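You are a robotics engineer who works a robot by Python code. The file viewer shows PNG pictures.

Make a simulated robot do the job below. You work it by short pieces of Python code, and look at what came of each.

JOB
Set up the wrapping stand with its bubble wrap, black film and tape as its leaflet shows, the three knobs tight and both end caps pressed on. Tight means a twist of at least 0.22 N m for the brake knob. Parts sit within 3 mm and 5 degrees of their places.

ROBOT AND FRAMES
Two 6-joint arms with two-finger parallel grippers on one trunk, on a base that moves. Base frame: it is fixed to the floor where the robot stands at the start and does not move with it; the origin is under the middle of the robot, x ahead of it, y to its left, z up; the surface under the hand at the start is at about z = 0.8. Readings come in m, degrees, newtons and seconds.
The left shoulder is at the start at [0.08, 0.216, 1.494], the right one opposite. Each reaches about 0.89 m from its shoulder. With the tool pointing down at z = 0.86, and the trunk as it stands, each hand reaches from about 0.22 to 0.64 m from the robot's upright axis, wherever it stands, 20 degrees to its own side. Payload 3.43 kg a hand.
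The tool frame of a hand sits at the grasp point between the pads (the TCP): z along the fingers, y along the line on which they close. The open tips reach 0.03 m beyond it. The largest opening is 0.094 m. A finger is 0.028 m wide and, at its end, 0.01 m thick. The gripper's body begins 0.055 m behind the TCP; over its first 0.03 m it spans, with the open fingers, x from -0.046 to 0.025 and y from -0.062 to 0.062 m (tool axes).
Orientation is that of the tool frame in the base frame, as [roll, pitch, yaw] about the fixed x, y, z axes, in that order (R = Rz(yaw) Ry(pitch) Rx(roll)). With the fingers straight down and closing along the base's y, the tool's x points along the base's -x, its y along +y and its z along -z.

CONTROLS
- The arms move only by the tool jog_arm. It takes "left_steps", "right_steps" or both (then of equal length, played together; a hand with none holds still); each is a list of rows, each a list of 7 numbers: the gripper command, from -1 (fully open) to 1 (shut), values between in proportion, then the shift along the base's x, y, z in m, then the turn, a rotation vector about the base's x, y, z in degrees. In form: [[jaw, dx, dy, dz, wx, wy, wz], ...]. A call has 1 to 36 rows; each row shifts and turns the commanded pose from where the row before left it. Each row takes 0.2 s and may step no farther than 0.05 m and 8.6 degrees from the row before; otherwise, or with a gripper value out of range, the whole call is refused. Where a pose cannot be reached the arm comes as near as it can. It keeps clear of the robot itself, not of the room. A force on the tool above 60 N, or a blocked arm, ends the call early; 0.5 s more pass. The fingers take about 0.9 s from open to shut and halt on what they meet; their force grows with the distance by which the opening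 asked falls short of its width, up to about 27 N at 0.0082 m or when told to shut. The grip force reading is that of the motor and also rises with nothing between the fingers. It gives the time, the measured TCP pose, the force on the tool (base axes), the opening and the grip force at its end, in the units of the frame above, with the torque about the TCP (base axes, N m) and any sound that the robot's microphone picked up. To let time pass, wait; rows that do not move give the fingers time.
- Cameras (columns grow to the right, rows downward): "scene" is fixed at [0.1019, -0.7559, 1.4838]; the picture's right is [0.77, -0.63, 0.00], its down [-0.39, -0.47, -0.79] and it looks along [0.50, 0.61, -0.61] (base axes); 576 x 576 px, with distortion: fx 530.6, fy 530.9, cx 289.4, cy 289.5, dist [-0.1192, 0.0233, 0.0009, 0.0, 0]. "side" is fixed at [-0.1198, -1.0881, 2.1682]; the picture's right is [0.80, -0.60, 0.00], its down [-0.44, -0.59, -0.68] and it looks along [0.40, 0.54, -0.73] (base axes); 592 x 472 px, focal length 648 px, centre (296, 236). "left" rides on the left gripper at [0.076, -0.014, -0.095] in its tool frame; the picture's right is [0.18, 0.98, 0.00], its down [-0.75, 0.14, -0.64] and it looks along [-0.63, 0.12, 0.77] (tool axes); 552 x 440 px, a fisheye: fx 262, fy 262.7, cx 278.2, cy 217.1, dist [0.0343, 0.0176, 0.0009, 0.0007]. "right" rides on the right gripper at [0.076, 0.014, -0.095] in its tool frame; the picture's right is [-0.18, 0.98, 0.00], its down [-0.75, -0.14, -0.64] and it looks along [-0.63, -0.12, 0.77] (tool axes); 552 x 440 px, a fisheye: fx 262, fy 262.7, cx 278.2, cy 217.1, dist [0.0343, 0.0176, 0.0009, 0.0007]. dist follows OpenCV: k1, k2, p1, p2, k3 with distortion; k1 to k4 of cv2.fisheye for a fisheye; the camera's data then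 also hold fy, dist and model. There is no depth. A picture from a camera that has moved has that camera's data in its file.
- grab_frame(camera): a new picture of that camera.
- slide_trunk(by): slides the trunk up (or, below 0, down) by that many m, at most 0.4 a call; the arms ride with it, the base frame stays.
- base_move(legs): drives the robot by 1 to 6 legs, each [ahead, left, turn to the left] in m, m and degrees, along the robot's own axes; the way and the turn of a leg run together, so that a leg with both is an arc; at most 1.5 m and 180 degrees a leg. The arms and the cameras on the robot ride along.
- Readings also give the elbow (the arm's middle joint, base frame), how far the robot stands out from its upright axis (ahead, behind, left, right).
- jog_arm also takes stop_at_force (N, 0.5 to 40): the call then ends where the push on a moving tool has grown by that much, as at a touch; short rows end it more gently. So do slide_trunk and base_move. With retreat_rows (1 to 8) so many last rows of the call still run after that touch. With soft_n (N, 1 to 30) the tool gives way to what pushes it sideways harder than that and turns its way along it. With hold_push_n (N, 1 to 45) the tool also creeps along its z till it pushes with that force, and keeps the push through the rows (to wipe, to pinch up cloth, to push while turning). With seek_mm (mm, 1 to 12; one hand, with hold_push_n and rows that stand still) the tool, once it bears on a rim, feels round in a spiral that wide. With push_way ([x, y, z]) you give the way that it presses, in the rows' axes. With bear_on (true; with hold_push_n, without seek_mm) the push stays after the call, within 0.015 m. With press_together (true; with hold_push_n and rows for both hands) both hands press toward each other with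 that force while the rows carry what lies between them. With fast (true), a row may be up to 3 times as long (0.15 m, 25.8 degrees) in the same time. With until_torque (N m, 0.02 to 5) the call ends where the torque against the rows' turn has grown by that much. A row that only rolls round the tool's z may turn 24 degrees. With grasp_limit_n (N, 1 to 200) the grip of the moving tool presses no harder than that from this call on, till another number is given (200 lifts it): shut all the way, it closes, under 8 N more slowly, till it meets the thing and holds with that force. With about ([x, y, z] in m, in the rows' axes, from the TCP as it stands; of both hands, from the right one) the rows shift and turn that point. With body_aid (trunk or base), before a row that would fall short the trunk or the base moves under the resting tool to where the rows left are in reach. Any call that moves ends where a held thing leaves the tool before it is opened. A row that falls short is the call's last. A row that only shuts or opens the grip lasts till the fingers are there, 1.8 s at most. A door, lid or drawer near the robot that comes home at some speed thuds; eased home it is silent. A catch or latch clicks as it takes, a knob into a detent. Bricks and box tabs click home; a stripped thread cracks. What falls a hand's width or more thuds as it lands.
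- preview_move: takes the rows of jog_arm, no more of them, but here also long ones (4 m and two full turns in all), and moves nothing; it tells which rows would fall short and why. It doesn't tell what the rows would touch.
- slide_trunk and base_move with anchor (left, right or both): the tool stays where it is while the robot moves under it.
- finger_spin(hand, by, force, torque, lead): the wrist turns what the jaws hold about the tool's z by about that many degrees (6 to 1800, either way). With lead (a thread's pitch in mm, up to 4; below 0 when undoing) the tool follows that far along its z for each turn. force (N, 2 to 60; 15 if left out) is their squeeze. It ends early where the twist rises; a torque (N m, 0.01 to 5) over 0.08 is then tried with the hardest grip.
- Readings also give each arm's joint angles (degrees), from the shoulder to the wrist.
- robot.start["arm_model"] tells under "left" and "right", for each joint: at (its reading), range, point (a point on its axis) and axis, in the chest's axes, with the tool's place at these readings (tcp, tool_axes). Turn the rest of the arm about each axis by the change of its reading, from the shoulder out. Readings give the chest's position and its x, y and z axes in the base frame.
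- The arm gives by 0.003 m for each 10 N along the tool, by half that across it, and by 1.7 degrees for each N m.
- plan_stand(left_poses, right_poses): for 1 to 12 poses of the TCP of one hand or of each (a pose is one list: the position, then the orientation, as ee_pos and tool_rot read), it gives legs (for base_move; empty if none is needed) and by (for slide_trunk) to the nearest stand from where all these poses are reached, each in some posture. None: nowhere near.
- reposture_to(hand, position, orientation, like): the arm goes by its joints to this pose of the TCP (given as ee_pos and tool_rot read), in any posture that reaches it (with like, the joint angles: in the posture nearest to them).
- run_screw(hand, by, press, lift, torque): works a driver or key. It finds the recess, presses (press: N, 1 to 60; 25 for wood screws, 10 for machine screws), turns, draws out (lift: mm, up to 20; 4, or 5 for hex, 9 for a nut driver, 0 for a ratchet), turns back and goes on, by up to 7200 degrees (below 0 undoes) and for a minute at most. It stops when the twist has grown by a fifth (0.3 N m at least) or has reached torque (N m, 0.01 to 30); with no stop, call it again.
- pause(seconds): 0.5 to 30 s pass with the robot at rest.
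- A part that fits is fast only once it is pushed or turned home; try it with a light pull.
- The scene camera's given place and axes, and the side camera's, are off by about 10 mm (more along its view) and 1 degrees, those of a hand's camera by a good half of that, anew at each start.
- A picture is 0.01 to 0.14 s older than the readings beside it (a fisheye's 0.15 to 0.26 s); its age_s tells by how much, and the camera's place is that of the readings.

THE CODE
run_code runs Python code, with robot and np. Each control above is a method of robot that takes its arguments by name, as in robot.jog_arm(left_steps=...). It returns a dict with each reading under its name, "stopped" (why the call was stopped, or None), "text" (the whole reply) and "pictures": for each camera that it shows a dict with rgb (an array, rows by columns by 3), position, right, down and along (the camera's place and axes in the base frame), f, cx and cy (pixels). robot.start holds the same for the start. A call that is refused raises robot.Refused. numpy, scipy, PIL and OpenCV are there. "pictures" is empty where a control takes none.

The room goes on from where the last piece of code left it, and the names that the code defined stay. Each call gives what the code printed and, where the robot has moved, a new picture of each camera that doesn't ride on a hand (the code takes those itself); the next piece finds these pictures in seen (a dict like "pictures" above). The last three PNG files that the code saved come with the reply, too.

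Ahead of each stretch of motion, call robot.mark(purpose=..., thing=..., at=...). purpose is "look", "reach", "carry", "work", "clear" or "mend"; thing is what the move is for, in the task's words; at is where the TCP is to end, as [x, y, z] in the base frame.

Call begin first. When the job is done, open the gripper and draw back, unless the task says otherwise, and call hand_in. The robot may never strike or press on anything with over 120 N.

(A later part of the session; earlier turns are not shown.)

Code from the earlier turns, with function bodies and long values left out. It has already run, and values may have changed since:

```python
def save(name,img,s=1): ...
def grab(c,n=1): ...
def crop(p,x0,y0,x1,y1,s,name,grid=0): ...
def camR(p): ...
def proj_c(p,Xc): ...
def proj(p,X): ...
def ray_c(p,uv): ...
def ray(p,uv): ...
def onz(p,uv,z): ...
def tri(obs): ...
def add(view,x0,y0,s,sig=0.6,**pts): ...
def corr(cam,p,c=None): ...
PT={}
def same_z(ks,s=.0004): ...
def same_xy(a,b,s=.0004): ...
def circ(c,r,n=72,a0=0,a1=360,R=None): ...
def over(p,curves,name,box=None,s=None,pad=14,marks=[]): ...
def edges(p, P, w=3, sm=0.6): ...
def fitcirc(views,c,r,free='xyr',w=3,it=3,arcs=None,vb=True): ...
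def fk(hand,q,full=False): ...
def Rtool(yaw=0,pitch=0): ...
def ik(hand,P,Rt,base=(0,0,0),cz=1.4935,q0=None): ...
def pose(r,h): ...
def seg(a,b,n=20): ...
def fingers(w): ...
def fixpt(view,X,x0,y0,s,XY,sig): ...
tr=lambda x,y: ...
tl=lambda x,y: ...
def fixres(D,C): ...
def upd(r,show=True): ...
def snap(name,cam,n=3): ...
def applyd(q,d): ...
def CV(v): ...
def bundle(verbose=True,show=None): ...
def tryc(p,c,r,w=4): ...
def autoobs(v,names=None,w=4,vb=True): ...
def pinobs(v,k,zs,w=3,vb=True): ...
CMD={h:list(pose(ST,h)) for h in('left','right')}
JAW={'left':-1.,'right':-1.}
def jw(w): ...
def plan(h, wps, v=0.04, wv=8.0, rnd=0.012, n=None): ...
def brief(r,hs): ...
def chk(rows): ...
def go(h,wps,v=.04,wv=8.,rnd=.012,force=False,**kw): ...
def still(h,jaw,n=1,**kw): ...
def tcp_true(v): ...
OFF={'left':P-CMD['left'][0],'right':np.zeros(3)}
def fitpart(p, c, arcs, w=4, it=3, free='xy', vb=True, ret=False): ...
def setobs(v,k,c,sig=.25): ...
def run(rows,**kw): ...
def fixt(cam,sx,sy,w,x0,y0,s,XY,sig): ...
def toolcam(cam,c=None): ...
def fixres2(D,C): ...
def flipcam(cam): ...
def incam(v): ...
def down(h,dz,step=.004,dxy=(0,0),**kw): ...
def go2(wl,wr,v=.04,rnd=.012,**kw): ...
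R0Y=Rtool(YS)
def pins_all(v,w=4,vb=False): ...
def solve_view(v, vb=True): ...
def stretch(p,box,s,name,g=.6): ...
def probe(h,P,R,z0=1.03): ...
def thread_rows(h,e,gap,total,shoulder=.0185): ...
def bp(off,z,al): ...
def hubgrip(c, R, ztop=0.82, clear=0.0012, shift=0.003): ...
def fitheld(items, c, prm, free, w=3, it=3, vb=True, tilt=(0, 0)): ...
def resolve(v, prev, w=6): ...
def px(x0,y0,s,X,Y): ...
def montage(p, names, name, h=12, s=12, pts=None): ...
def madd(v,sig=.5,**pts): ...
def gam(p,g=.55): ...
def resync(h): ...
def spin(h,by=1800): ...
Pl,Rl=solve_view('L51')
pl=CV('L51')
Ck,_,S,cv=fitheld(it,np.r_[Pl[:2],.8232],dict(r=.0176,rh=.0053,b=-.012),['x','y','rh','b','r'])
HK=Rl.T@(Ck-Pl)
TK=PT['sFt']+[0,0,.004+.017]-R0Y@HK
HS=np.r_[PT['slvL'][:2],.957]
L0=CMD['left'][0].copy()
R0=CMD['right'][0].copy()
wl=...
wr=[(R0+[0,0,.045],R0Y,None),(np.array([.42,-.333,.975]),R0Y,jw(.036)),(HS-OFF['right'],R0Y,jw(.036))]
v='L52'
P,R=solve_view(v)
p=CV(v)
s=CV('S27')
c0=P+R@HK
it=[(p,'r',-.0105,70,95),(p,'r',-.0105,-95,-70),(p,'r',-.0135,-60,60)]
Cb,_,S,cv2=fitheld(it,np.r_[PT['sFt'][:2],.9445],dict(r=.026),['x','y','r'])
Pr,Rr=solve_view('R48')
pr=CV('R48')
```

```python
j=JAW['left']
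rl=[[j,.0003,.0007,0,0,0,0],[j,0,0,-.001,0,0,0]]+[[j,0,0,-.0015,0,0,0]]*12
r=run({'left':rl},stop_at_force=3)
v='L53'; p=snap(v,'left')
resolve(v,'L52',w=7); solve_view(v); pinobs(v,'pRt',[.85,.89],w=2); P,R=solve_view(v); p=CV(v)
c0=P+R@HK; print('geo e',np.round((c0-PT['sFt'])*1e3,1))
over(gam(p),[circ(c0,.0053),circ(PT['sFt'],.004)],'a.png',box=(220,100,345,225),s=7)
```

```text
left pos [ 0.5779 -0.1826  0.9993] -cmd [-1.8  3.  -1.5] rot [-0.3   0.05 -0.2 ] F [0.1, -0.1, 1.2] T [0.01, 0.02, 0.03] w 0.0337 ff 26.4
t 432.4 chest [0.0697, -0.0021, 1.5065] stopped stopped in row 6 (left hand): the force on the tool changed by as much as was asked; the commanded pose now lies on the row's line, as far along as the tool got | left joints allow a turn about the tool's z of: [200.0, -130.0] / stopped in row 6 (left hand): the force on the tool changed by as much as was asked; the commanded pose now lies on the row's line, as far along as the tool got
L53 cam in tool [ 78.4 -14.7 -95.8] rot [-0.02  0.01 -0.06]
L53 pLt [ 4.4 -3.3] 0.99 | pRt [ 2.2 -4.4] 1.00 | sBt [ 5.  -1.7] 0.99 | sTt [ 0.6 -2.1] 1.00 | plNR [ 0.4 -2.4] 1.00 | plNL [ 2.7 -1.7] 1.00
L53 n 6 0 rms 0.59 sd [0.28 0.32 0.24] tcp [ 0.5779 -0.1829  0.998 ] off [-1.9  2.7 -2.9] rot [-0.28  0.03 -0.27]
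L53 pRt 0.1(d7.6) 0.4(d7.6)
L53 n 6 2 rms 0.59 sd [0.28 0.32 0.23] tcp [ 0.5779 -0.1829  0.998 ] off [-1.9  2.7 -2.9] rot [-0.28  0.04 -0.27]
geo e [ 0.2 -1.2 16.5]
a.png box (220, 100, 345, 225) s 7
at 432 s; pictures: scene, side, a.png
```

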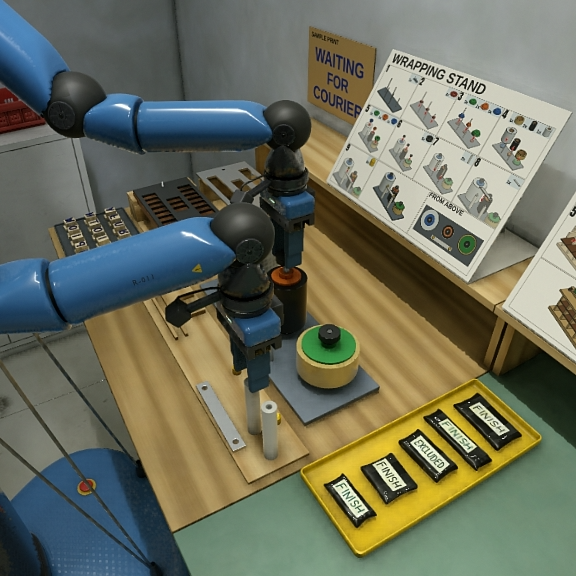

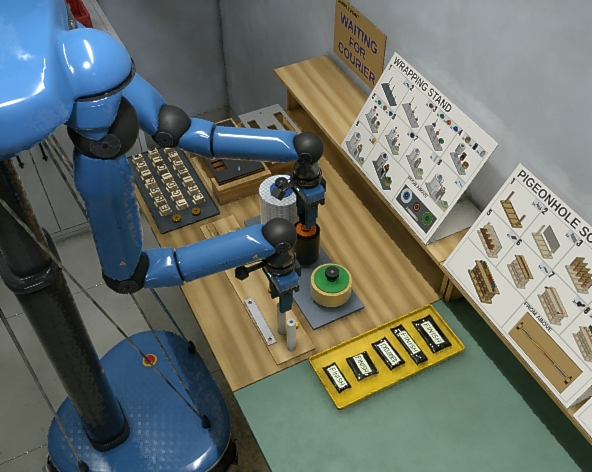

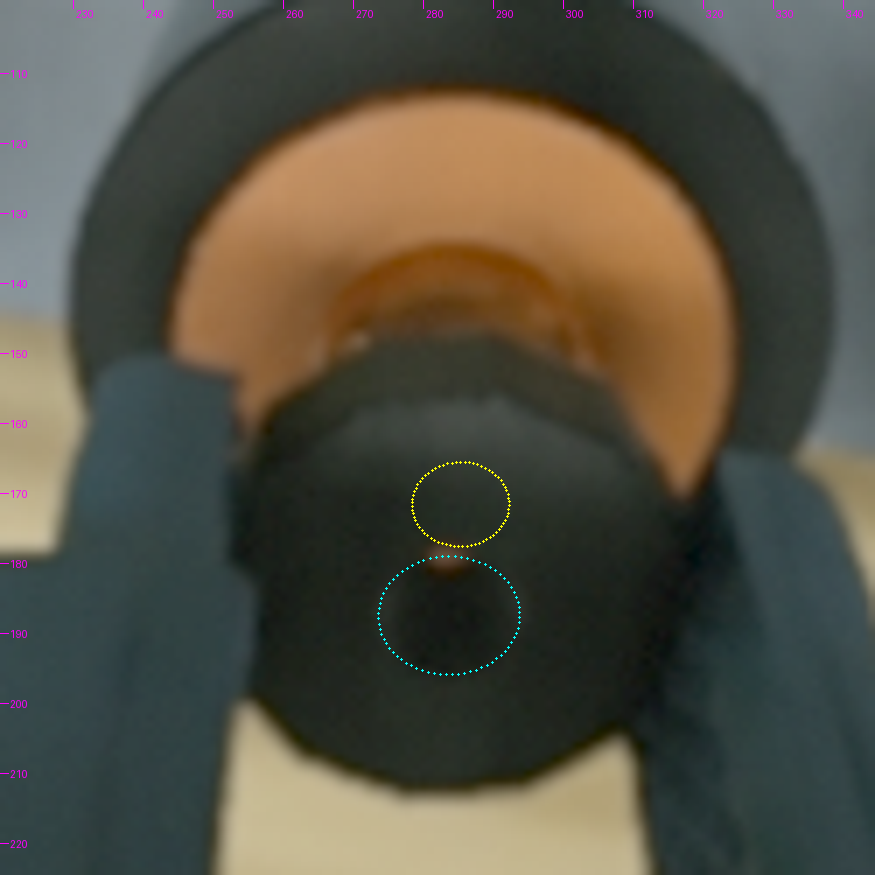

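```python
rl=[[j,0,.0013,.001,0,0,0],[j,0,0,0,0,0,0]]+[[j,0,0,-.0015,0,0,0]]*11
r=run({'left':rl},stop_at_force=3.5)
v='L54'; p=snap(v,'left')
resolve(v,'L53',w=7); solve_view(v); pinobs(v,'pRt',[.85,.89],w=2); P,R=solve_view(v); p=CV(v)
c0=P+R@HK; print('geo e',np.round((c0-PT['sFt'])*1e3,1))
over(gam(p),[circ(c0,.0053),circ(PT['sFt'],.004)],'a.png',box=(220,100,345,225),s=7)
```

```text
left pos [ 0.5774 -0.1793  0.9993] -cmd [-2.3  5.  -2.9] rot [-0.3   0.05 -0.2 ] F [0.6, -0.9, -0.6] T [-0.01, -0.02, 0.0] w 0.0337 ff 27.2
t 434.1 chest [0.0696, -0.0019, 1.5065] stopped stopped in row 6 (left hand): the force on the tool changed by as much as was asked; the commanded pose now lies on the row's line, as far along as the tool got | left joints allow a turn about the tool's z of: [200.0, -130.0] / stopped in row 6 (left hand): the force on the tool changed by as much as was asked; the commanded pose now lies on the row's line, as far along as the tool got
L54 cam in tool [ 76.4 -15.6 -94.3] rot [ 0.02 -0.04 -0.02]
L54 pLt [ 3.  -1.7] 0.99 | pRt [ 2.4 -2.5] 1.00 | sBt [ 3.3 -1.6] 1.00 | sTt [ 0.9 -1.4] 0.99 | plNR [ 0.7 -1.1] 1.00 | plNL [ 1.2 -0.9] 1.00
L54 n 6 0 rms 0.63 sd [0.28 0.33 0.24] tcp [ 0.5783 -0.1807  0.9974] off [-1.5  3.7 -4.7] rot [-0.28  0.01 -0.28]
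L54 pRt 0.4(d7.6) 0.2(d7.6)
L54 n 6 2 rms 0.62 sd [0.28 0.33 0.23] tcp [ 0.5783 -0.1807  0.9974] off [-1.5  3.7 -4.7] rot [-0.28  0.03 -0.28]
geo e [ 0.6  1.1 15.9]
a.png box (220, 100, 345, 225) s 7
at 434 s; pictures: scene, side, a.png
```

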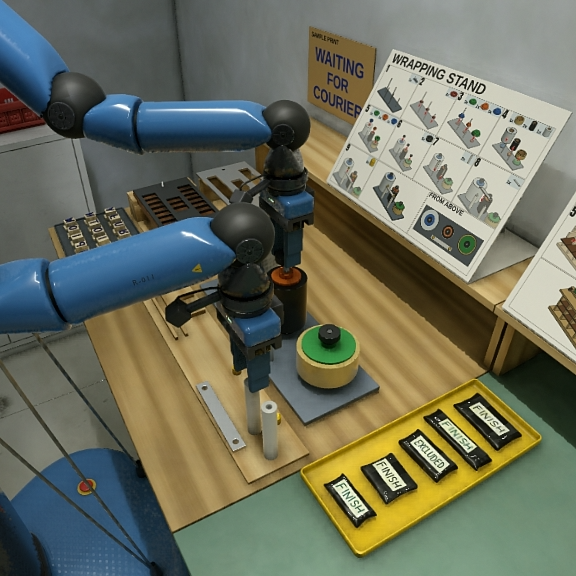

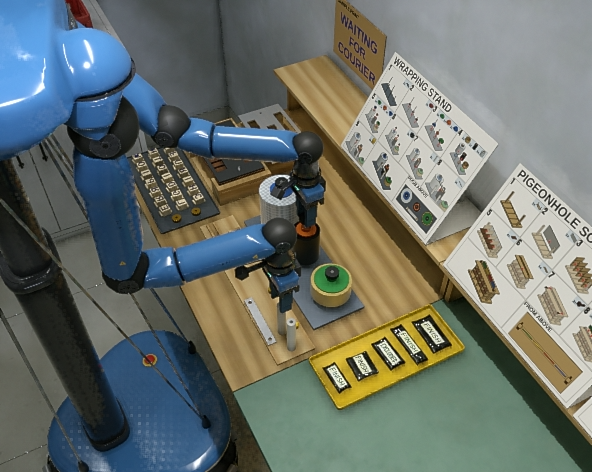

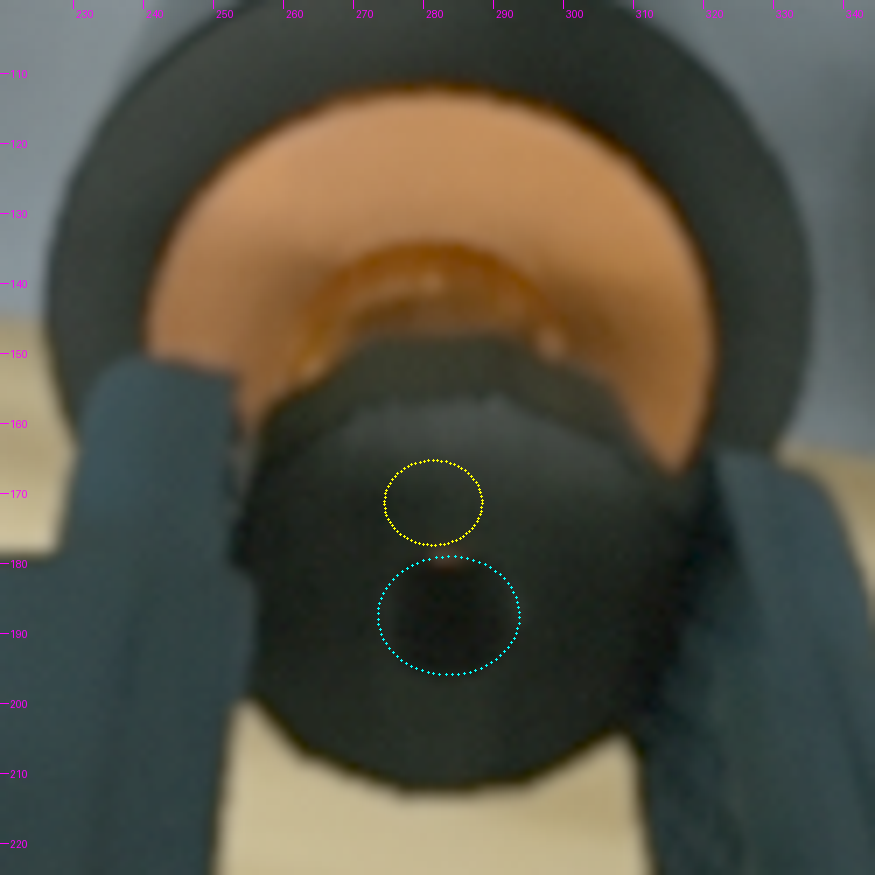

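```python
rl=[[j,-.00012,-.00025,0,0,0,0]]*4+[[j,0,0,0,0,0,0]]*7
r=run({'left':rl},hold_push_n=3)
v='L55'; p=snap(v,'left')
resolve(v,'L54',w=7); solve_view(v); pinobs(v,'pRt',[.85,.89],w=2); P,R=solve_view(v); p=CV(v)
c0=P+R@HK; print('geo e',np.round((c0-PT['sFt'])*1e3,1))
over(gam(p),[circ(c0,.0053),circ(PT['sFt'],.004)],'a.png',box=(220,100,345,225),s=7)
```

```text
left pos [ 0.5784 -0.1802  0.9923] -cmd [-0.9  5.1 -9.9] rot [-0.31 -0.05 -0.2 ] F [2.4, -1.8, 0.3] T [-0.07, -0.11, 0.02] w 0.0337 ff 27.1
t 436.5 chest [0.0699, -0.0023, 1.5065] stopped None | left joints allow a turn about the tool's z of: [200.0, -130.0]
L55 cam in tool [ 78.  -15.5 -94.9] rot [-0.01  0.06 -0.01]
L55 pLt [ 3.9 -3.3] 0.96 | pRt [ 3.1 -3.8] 1.00 | sBt [ 3.4 -2.1] 1.00 | sTt [ 1.5 -2.2] 1.00 | plNR [ 1.3 -2. ] 1.00 | plNL [ 2.1 -1.6] 1.00
L55 n 6 0 rms 0.61 sd [0.27 0.31 0.22] tcp [ 0.5782 -0.1814  0.9911] off [-1.7  2.5 -5.9] rot [-0.31 -0.03 -0.28]
L55 pRt 0.3(d7.6) 0.0(d7.6)
L55 n 6 2 rms 0.59 sd [0.27 0.31 0.21] tcp [ 0.5782 -0.1814  0.9911] off [-1.7  2.5 -5.9] rot [-0.31 -0.01 -0.28]
geo e [0.5 0.4 9.7]
a.png box (220, 100, 345, 225) s 7
at 437 s; pictures: scene, side, a.png
```

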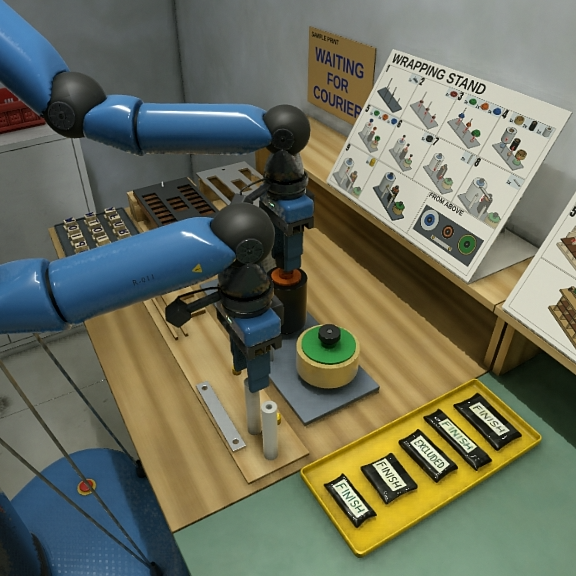

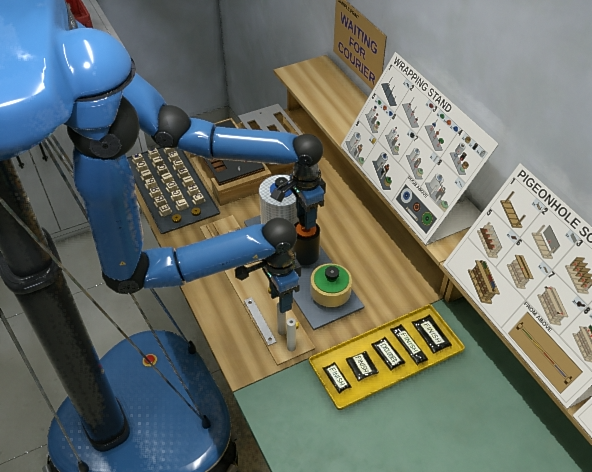

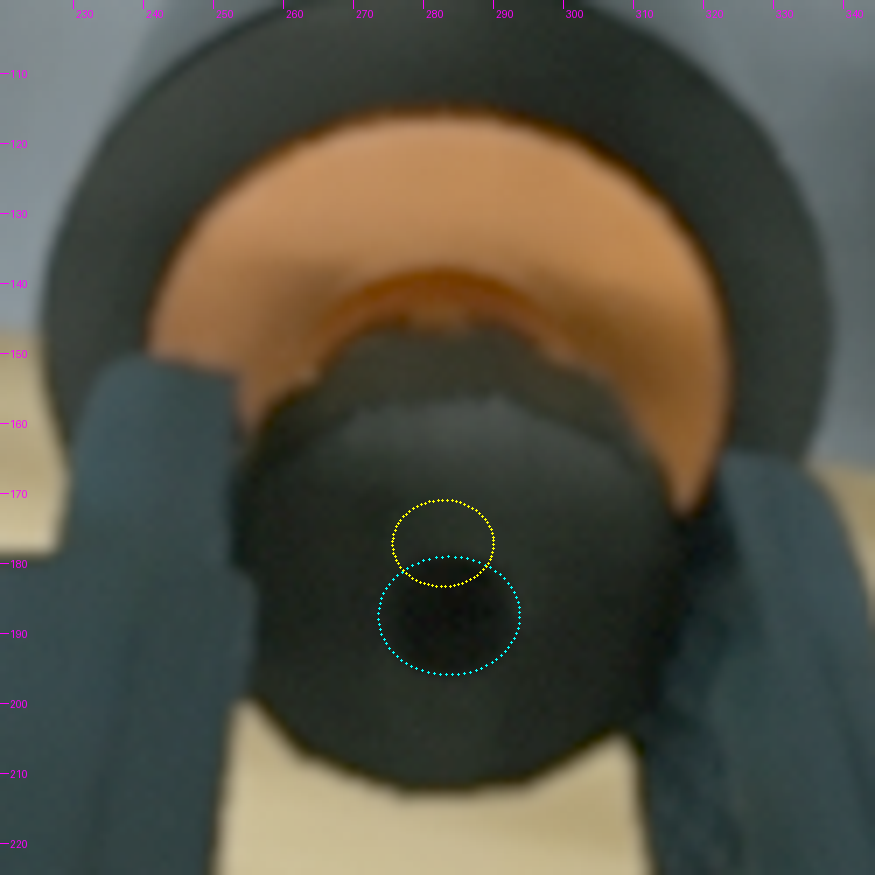

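```python
robot.mark(purpose='work',thing='knob for the black film spindle',at=[.578,-.182,.982])
r=run({'left':[[j,.0003,-.0003,-.001,0,0,0],[j,0,0,-.001,0,0,0],[j,0,0,-.001,0,0,0],[j,0,0,0,0,0,0],[j,0,0,0,0,0,0]]+[[j,0,0,0,0,0,-22.5]]*8},hold_push_n=4,until_torque=.25)
v='L56'; p=snap(v,'left'); crop(gam(p),220,100,345,225,7,'a.png',10)
```

```text
left pos [ 0.5781 -0.1816  0.9876] -cmd [-2.1  2.6 -6.4] rot [ 0.33  0.15 -0.4 ] F [-0.9, -1.7, 2.8] T [-0.03, -0.02, 0.02] w 0.0337 ff 27.5
t 440.1 chest [0.0692, -0.0003, 1.5054] stopped None | left joints allow a turn about the tool's z of: [20.0, -310.0]
L56 cam in tool [ 73.7 -15.8 -94.7] rot [-0.1   0.03 -0.04]
at 440 s; pictures: scene, side, a.png
```

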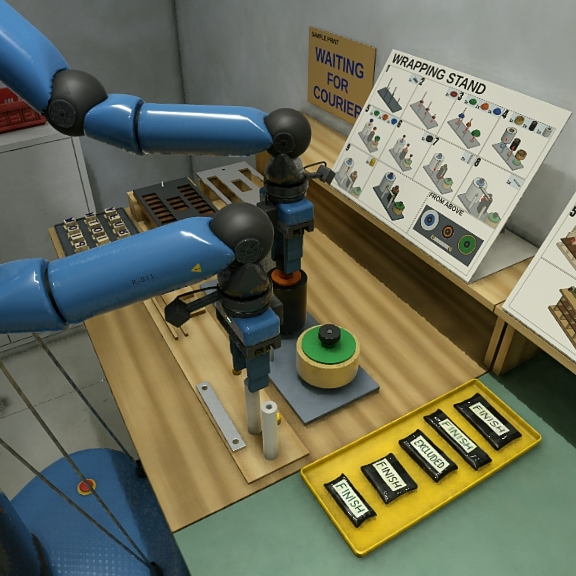

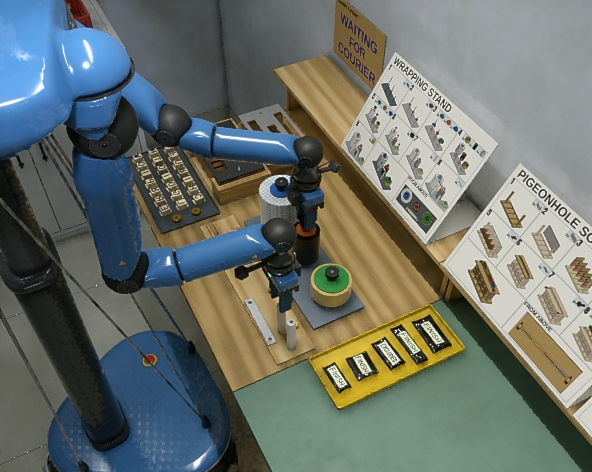

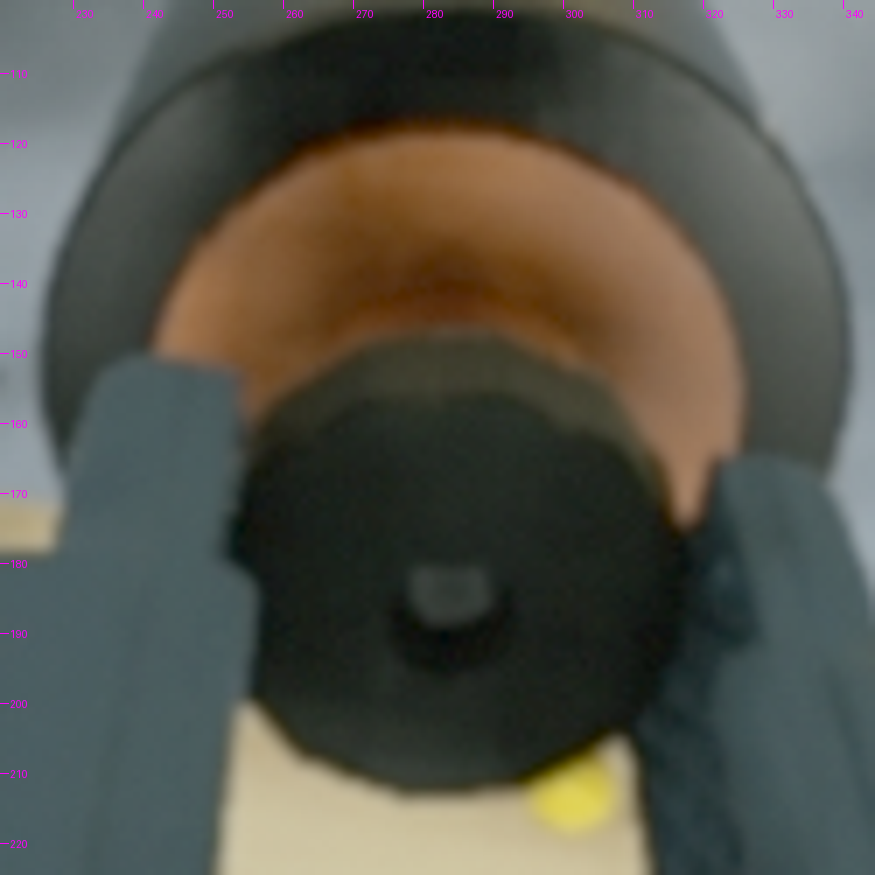

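```python
r=spin('left')
if r['stopped'] is None: r=spin('left',900)
v='L57'; p=snap(v,'left'); crop(gam(p),220,100,345,225,7,'a.png',10)
```

```text
498.7 [0.5789, -0.1806, 0.9849] [179.9, -0.3, -9.5] [0.3, -0.7, 0.6] 0.0521 rolled 900.0 6 None None
543.0 [0.5781, -0.1816, 0.9818] [-179.9, 0.7, 115.8] [-0.5, 0.4, -0.5] 0.0532 rolled 363.0 5 it turns too hard, or the strokes slip, at about 0.30 N m None
L57 cam in tool [ 75.6 -14.2 -96.1] rot [-0.14 -0.11  0.02]
at 543 s; pictures: scene, side, a.png
```

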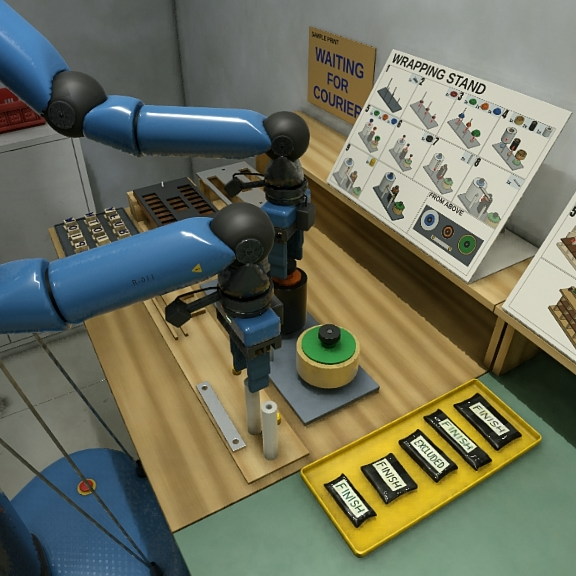

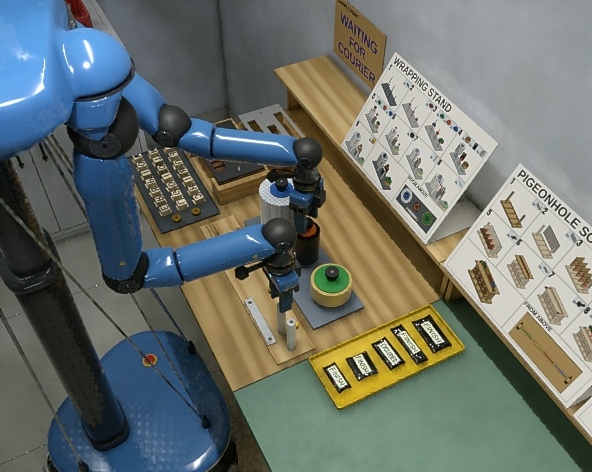

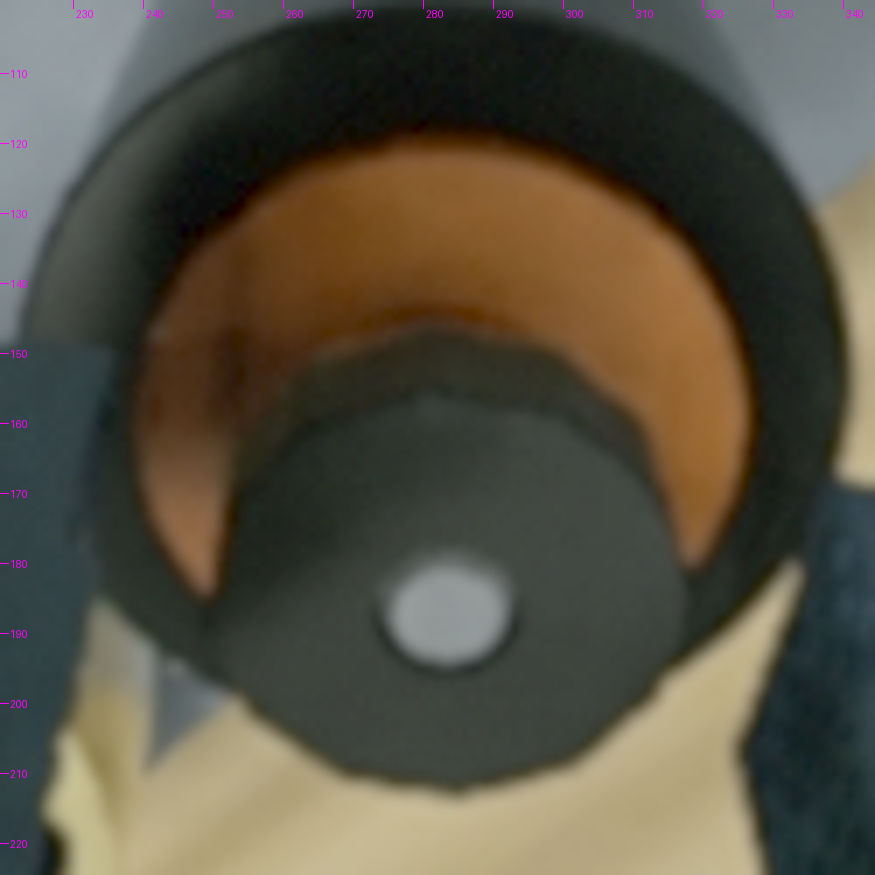

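```python
OFF['left']=np.array([-.0018,.004,0]); resync('left')
r=run({'left':[[JAW['left'],0,0,-.0025,0,0,0],[1,0,0,0,0,0,0]]})
r=run({'left':[[1,0,0,0,0,0,-1.5]]*16},until_torque=.32); print(r['left_tool_rot'])
```

```text
left pos [ 0.5781 -0.1801  0.9815] -cmd [-1.8  5.5  2.2] rot [0. 0. 0.] F [0.9, 0.5, 0.7] T [0.02, 0.01, 0.01] w 0.0331 ff 26.9
t 544.4 chest [0.0694, -0.0006, 1.5054] stopped None | left joints allow a turn about the tool's z of: [150.0, -190.0]
left pos [ 0.5781 -0.1801  0.9815] -cmd [-1.8  5.5  2.2] rot [ 0.06 -0.19  3.7 ] F [1.1, 0.6, 1.6] T [0.0, 0.0, -0.14] w 0.0331 ff 26.9
t 546.9 chest [0.0695, -0.0007, 1.5054] stopped stopped in row 7 (left hand): the torque grew by the amount asked; the commanded pose is now the measured one | left joints allow a turn about the tool's z of: [140.0, -200.0] / stopped in row 7 (left hand): the torque grew by the amount asked; the commanded pose is now the measured one
[179.9, 0.7, 109.0]
at 547 s; pictures: scene, side
```

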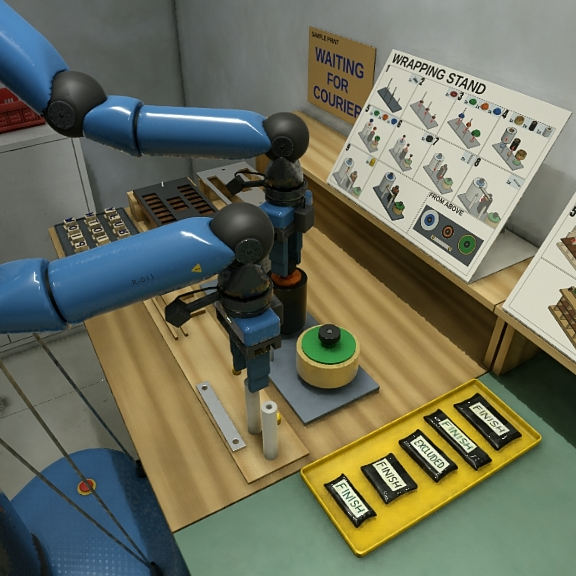

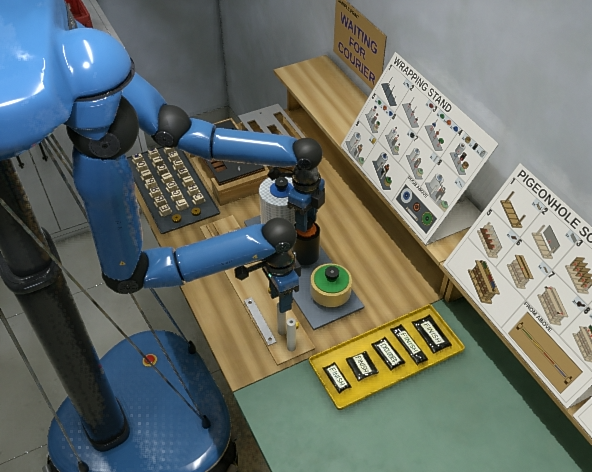

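```python
resync('left'); JAW['left']=1
robot.mark(purpose='clear',thing='knob for the black film spindle',at=[.42,.14,1.02])
r=run({'left':[[jw(.055),0,0,0,0,0,0]]})
GS=np.r_[PT['slvL'][:2],.9035]; dr=GS-Pr; print(dr)
L0=CMD['left'][0].copy(); R0=CMD['right'][0].copy()
wl=[(L0+[0,0,.058],None,None),(np.array([.42,.14,1.02]),Rtool(-60),None)]
wr=[(R0+dr*[1,1,.2],R0Y,None),(R0+dr,R0Y,jw(.033))]
robot.mark(purpose='reach',thing='first sleeve',at=list(GS))
r=go2(wl,wr,v=.04)
v='R49'; p=snap(v,'right'); autoobs(v,['slvL','slvR','barL','barR'],w=6); P,R=solve_view(v); p=CV(v); print(np.round((PT['slvL']-P)*1e3,1))
over(p,[circ(PT['slvL'],.0043),circ(PT['slvL'],.011),circ(np.r_[PT['slvL'][:2],.8065],.011)],'a.png',box=(0,0,552,440),s=2)
```

```text
left pos [ 0.5776 -0.18    0.9807] -cmd [-2.3  4.1 -0.8] rot [-0.03  0.09  0.5 ] F [-0.2, -1.3, 0.0] T [0.0, -0.03, -0.03] w 0.0551 ff 0.1
t 547.7 chest [0.0694, -0.0005, 1.5054] stopped None | left joints allow a turn about the tool's z of: [140.0, -200.0]
[ 0.0001  0.0008 -0.0531]
left pos [0.4163 0.142  1.02  ] -cmd [-3.7  2.   0. ] rot [ 0.14 -0.04  0.4 ] F [0.8, 0.0, -0.3] T [-0.01, -0.02, -0.01] w 0.0551 ff 0.1
right pos [ 0.393  -0.3315  0.9023] -cmd [-0.5 -0.1  0.4] rot [-0.17  0.23  0.1 ] F [0.8, -0.6, 0.5] T [0.0, 0.02, 0.01] w 0.0336 ff 0.1
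t 551.1 chest [0.0693, -0.0005, 1.5054] stopped None | left joints allow a turn about the tool's z of: [120.0, -210.0] / right joints allow a turn about the tool's z of: [180.0, -160.0]
R49 cam in tool [ 77.1  14.3 -93.3] rot [-0.04 -0.01  0.18]
R49 slvR[-1.3  1.3] barL[-0.6 -0.2] barR[-0.5  0.4]
R49 n 3 0 rms 0.10 sd [0.25 0.31 0.18] tcp [ 0.3923 -0.3328  0.9027] off [-1.3 -1.4  0.8] rot [-0.15  0.2  -0.08]
[-0.3  0.1 13.8]
a.png box (0, 0, 552, 440) s 2
at 551 s; pictures: scene, side, a.png
```

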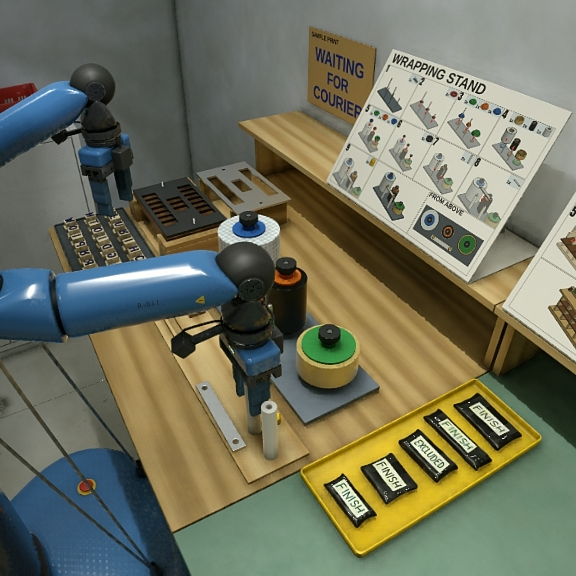

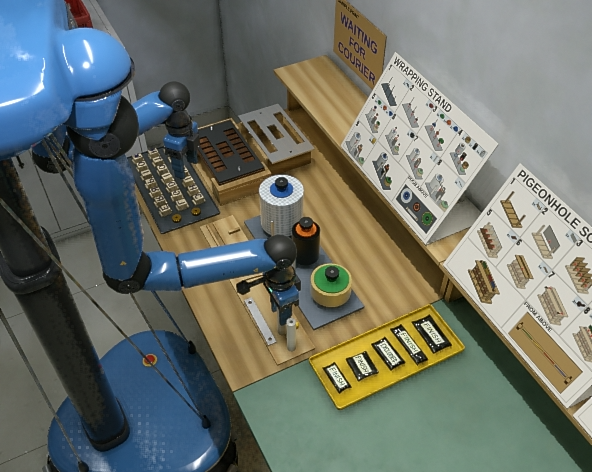

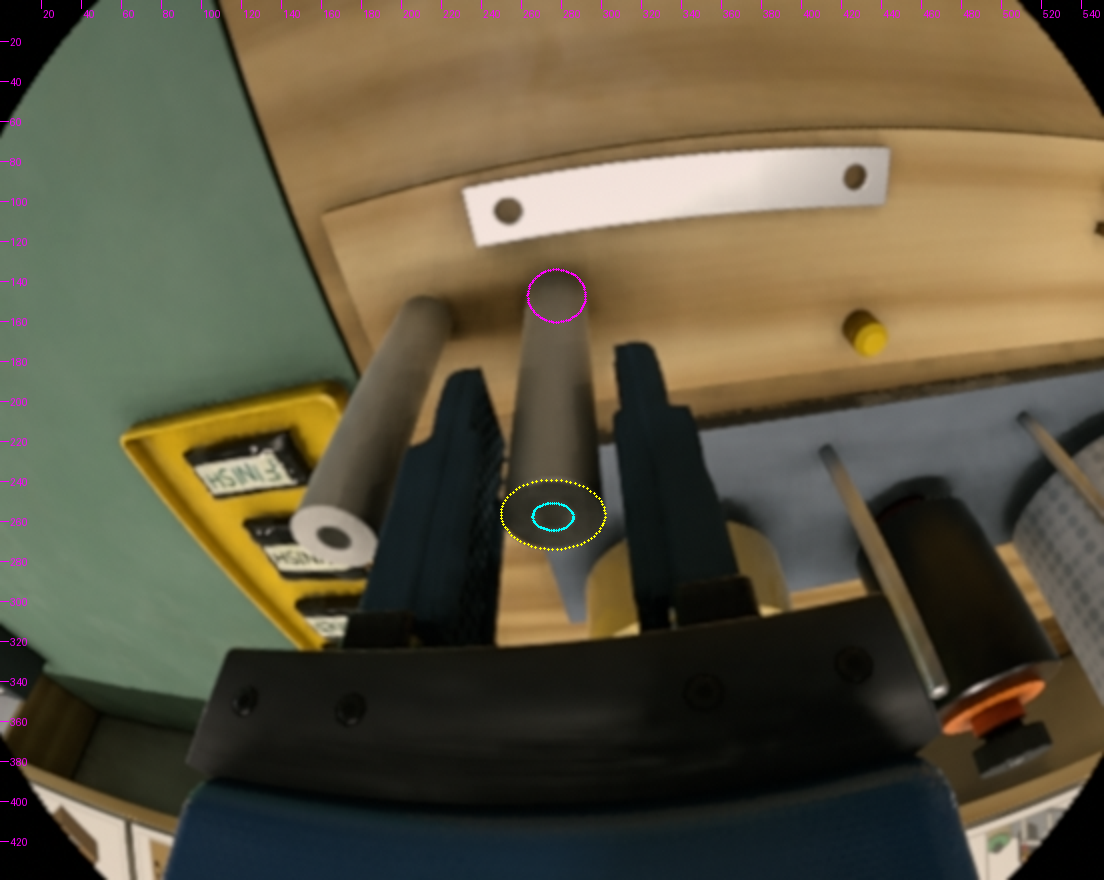

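```python
r=run({'right':[[1,0,0,0,0,0,0]]},grasp_limit_n=15)
v='R50'; p=snap(v,'right'); autoobs(v,['slvR','barL','barR'],w=6); P,R=solve_view(v); p=CV(v)
Ct,_,S,cv=fitheld([(p,'rh',0,0,360),(p,'r',0,130,230)],PT['slvL'],dict(r=.0102,rh=.0043),['x','y','r','rh'])
Cb,_,S,cv2=fitheld([(p,'r',0,-80,80)],np.r_[PT['slvL'][:2],.8065],dict(r=.0102),['x','y'])
print(np.round((Ct-P)*1e3,1),np.round((Cb-P)*1e3,1))
over(gam(p,.8),cv+cv2,'a.png',box=(220,120,340,290),s=6)
HSb=R.T@(np.r_[(Ct[:2]*2+Cb[:2])/3,.8065]-P); HSt=R.T@(Ct-P)
OFF['right']=np.array([-.0015,-.001,.002])
TS=PT['pLt']+[0,0,.004]-R0Y@HSb; print(TS)
R0=CMD['right'][0].copy()
wr=[(R0+[0,0,.04],R0Y,None),(np.array([.44,-.24,1.02]),R0Y,None),(TS-OFF['right']+[-.015,-.025,.003],R0Y,None),(TS-OFF['right'],R0Y,None)]
print(chk({'right':plan('right',wr,.035)}))
```

```text
right pos [ 0.3933 -0.3316  0.9018] -cmd [-0.2 -0.2 -0.1] rot [-0.17  0.23  0.1 ] F [0.1, 0.0, -0.2] T [0.02, -0.04, 0.0] w 0.0217 ff 13.5
t 552.2 chest [0.0696, -0.0007, 1.5054] stopped None | right joints allow a turn about the tool's z of: [180.0, -160.0]
R50 cam in tool [ 77.1  14.3 -93.3] rot [-0.05  0.03  0.18]
R50 slvR[-1.7  1.6] barL[-0.9 -0.5] barR[-0.7  0.4]
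R50 n 3 0 rms 0.08 sd [0.25 0.31 0.18] tcp [ 0.3926 -0.3329  0.9025] off [-1.  -1.5  0.6] rot [-0.13  0.23 -0.07]
c [ 0.3933 -0.3325  0.9165] tilt [0. 0.] {'r': np.float64(10.31), 'rh': np.float64(4.77)} 87:0.00/0.46 19:0.01/0.25
c [ 0.3914 -0.3325  0.8065] tilt [0. 0.] {'r': 10.2} 39:-0.09/0.34
[ 0.7  0.4 14. ] [ -1.2   0.4 -96. ]
a.png box (220, 120, 340, 290) s 6
[ 0.5204 -0.1108  1.0376]
every row is in reach
at 552 s; pictures: scene, side, a.png
```

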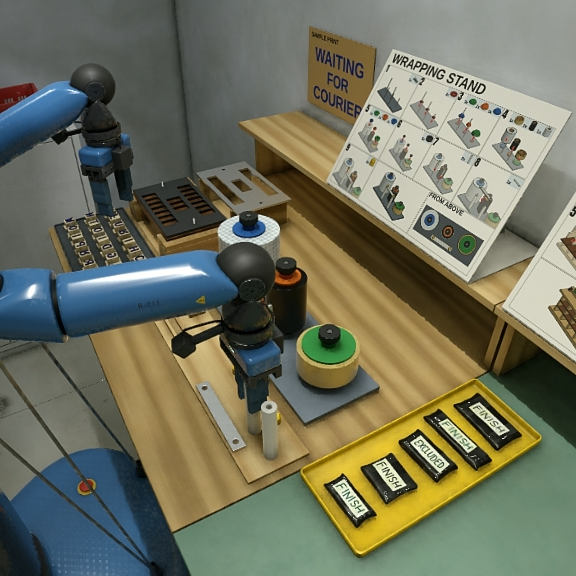

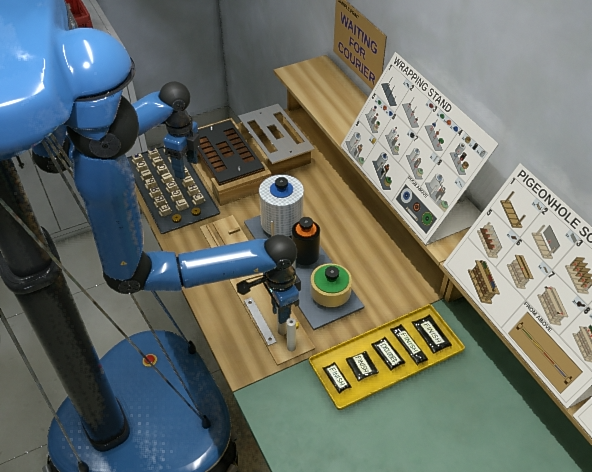

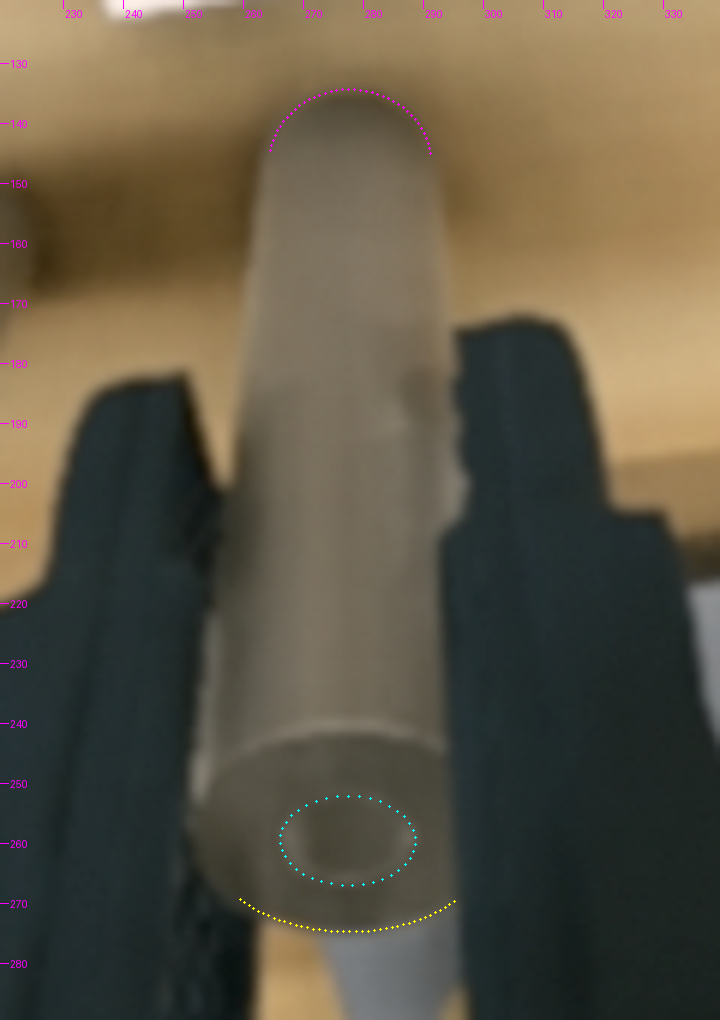

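```python
robot.mark(purpose='carry',thing='first sleeve',at=list(TS-[0,0,.129]))
r=go('right',wr,v=.035)
v='R51'; p=snap(v,'right'); s=snap('S28','scene')
over(p,[np.array([PT[k] for k in('plNR','plNL','sBt','sFt','sTt','pRt','pLt','pLb','trFR','cap1','cap2')])],'a.png',box=(0,0,552,440),s=2)
montage(p,['pRt','sBt','sTt','plNR','plNL','trFL','cap1','trFR'],'b.png')
crop(s,205,200,275,330,8,'c.png',10)
```

```text
right pos [ 0.5207 -0.1091  1.0366] -cmd [-1.2  0.7  1. ] rot [-0.3   0.05 -0.1 ] F [0.4, 0.0, -0.5] T [-0.01, 0.0, 0.0] w 0.0214 ff 13.1
t 554.9 chest [0.069, -0.001, 1.5053] stopped None | right joints allow a turn about the tool's z of: [140.0, -190.0]
R51 cam in tool [ 76.6  14.9 -95. ] rot [-0.07  0.12  0.03]
a.png box (0, 0, 552, 440) s 2
at 555 s; pictures: scene, side, a.png, b.png, c.png
```

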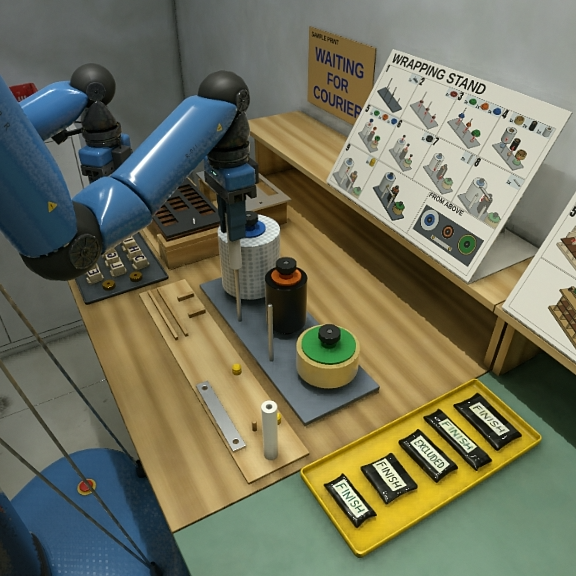

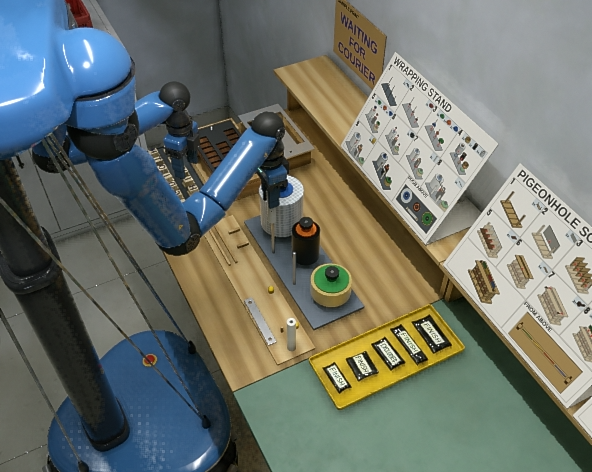

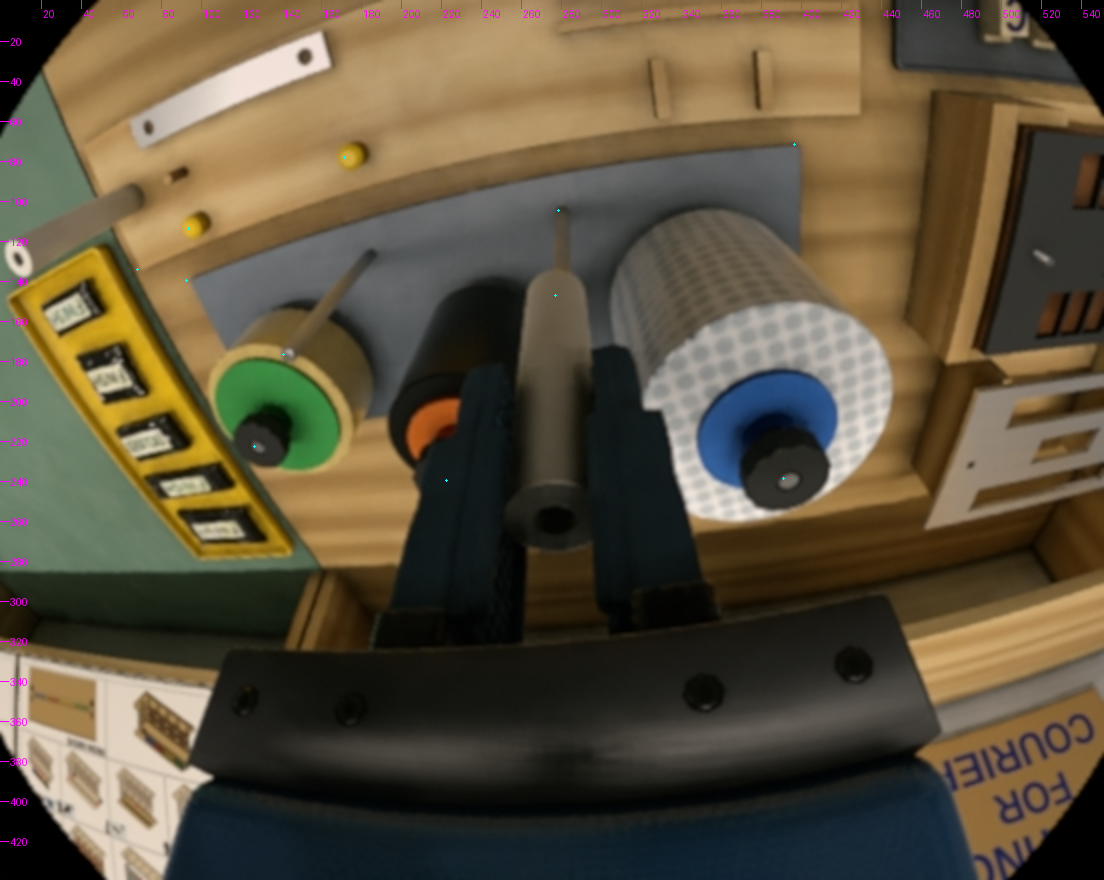

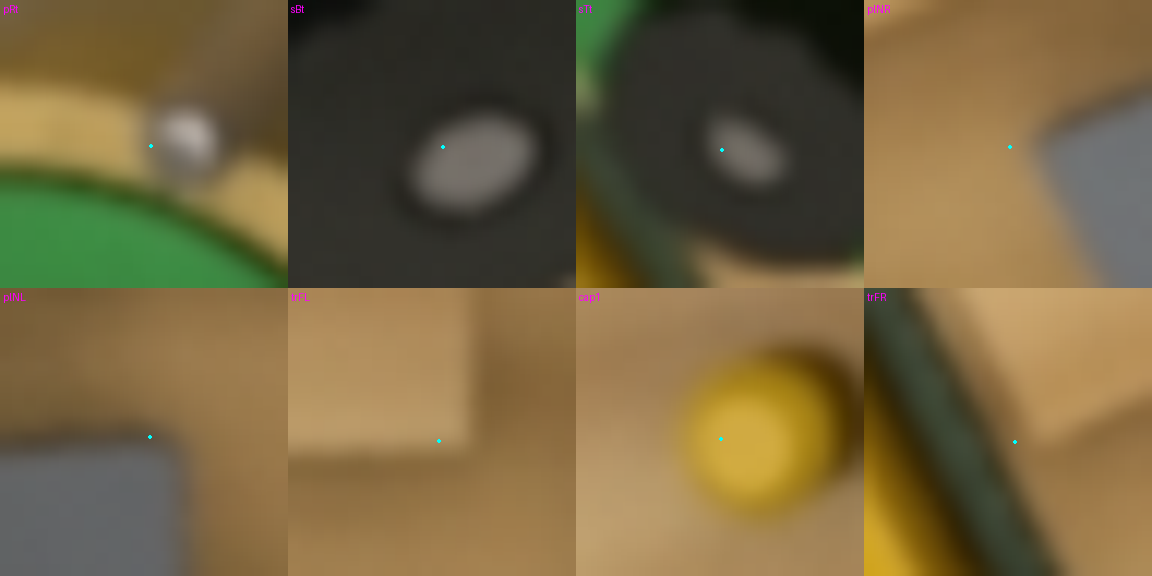

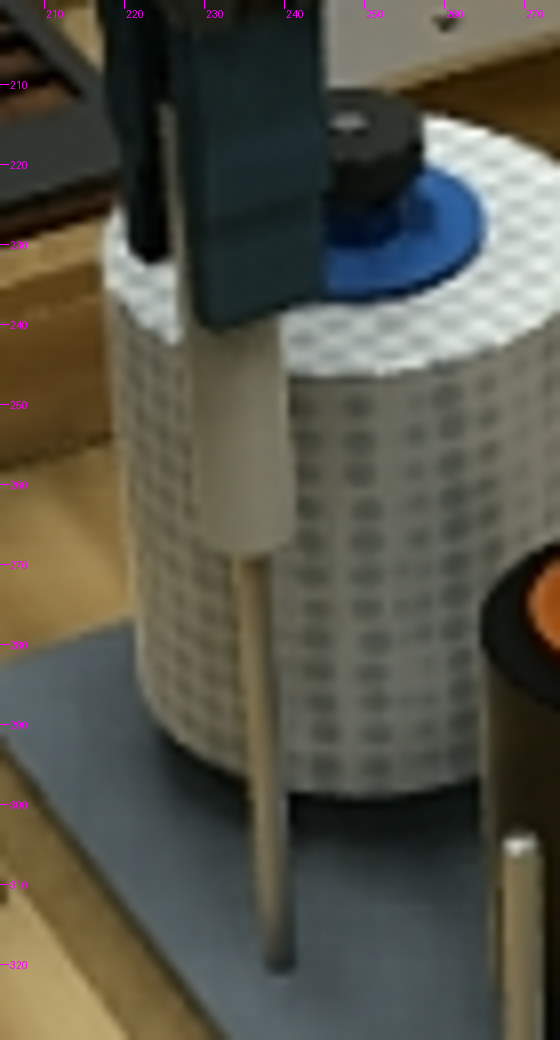

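```python
madd(v,sig=.4,pRt=(182,149),sBt=(474,162),sTt=(746,153)); madd(v,sig=.7,plNR=(1033,144),plNL=(185,436),trFL=(472,454),trFR=(1044,446))
autoobs(v,['slvR','barL','barR'],w=6); solve_view(v); pinobs(v,'pLt',[.83,.85,.87],w=2); pinobs(v,'pRt',[.84,.87],w=2); P,R=solve_view(v); p=CV(v); s=CV('S28')
b0=P+R@HSb; t0=P+R@HSt; print('geo e',np.round((b0-PT['pLt'])*1e3,1))
Cb,_,S,cv2=fitheld([(p,'r',0,-85,85)],b0,dict(r=.011),['x','y']); print('bottom e',np.round((Cb-PT['pLt'])*1e3,1))
Ct,_,S,cv=fitheld([(p,'rh',0,0,360),(p,'r',0,130,230)],t0,dict(r=.0105,rh=.0043),['x','y','r','rh']); print('top e',np.round((Ct-PT['pLt'])*1e3,1))
over(p,cv2+[seg(PT['pLb'],PT['pLt'],30)],'a.png',box=(250,95,310,175),s=12)
over(s,[circ(Cb,.011),circ(Cb+[0,0,.04],.011),seg(PT['pLb'],PT['pLt'],30)],'c.png',box=(220,232,255,292),s=16)
```

```text
R51 barL[1.5 3.2] barR[1.7 3.9]
R51 n 9 0 rms 0.53 sd [0.49 0.5  0.32] tcp [ 0.519  -0.1112  1.0371] off [-2.9 -1.3  1.6] rot [-0.49  0.25 -0.13]
R51 pLt 0.1(d8.5) -0.2(d8.4) 0.1(d7.4)
R51 pRt -0.1(d7.4) 0.2(d7.1)
R51 n 9 5 rms 0.49 sd [0.47 0.47 0.31] tcp [ 0.519  -0.1112  1.0371] off [-2.9 -1.3  1.6] rot [-0.49  0.25 -0.13]
geo e [-1.9 -1.2  3.6]
c [ 0.5184 -0.1116  0.9412] tilt [0. 0.] {'r': 11.0} 42:-0.02/0.20
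bottom e [-2.5 -1.4  3.6]
c [ 0.5197 -0.1109  1.0511] tilt [0. 0.] {'r': np.float64(10.02), 'rh': np.float64(4.44)} 90:0.00/0.31 21:0.02/0.21
top e [ -1.2  -0.6 113.5]
a.png box (250, 95, 310, 175) s 12
c.png box (220, 232, 255, 292) s 16
at 555 s; pictures: a.png, c.png
```

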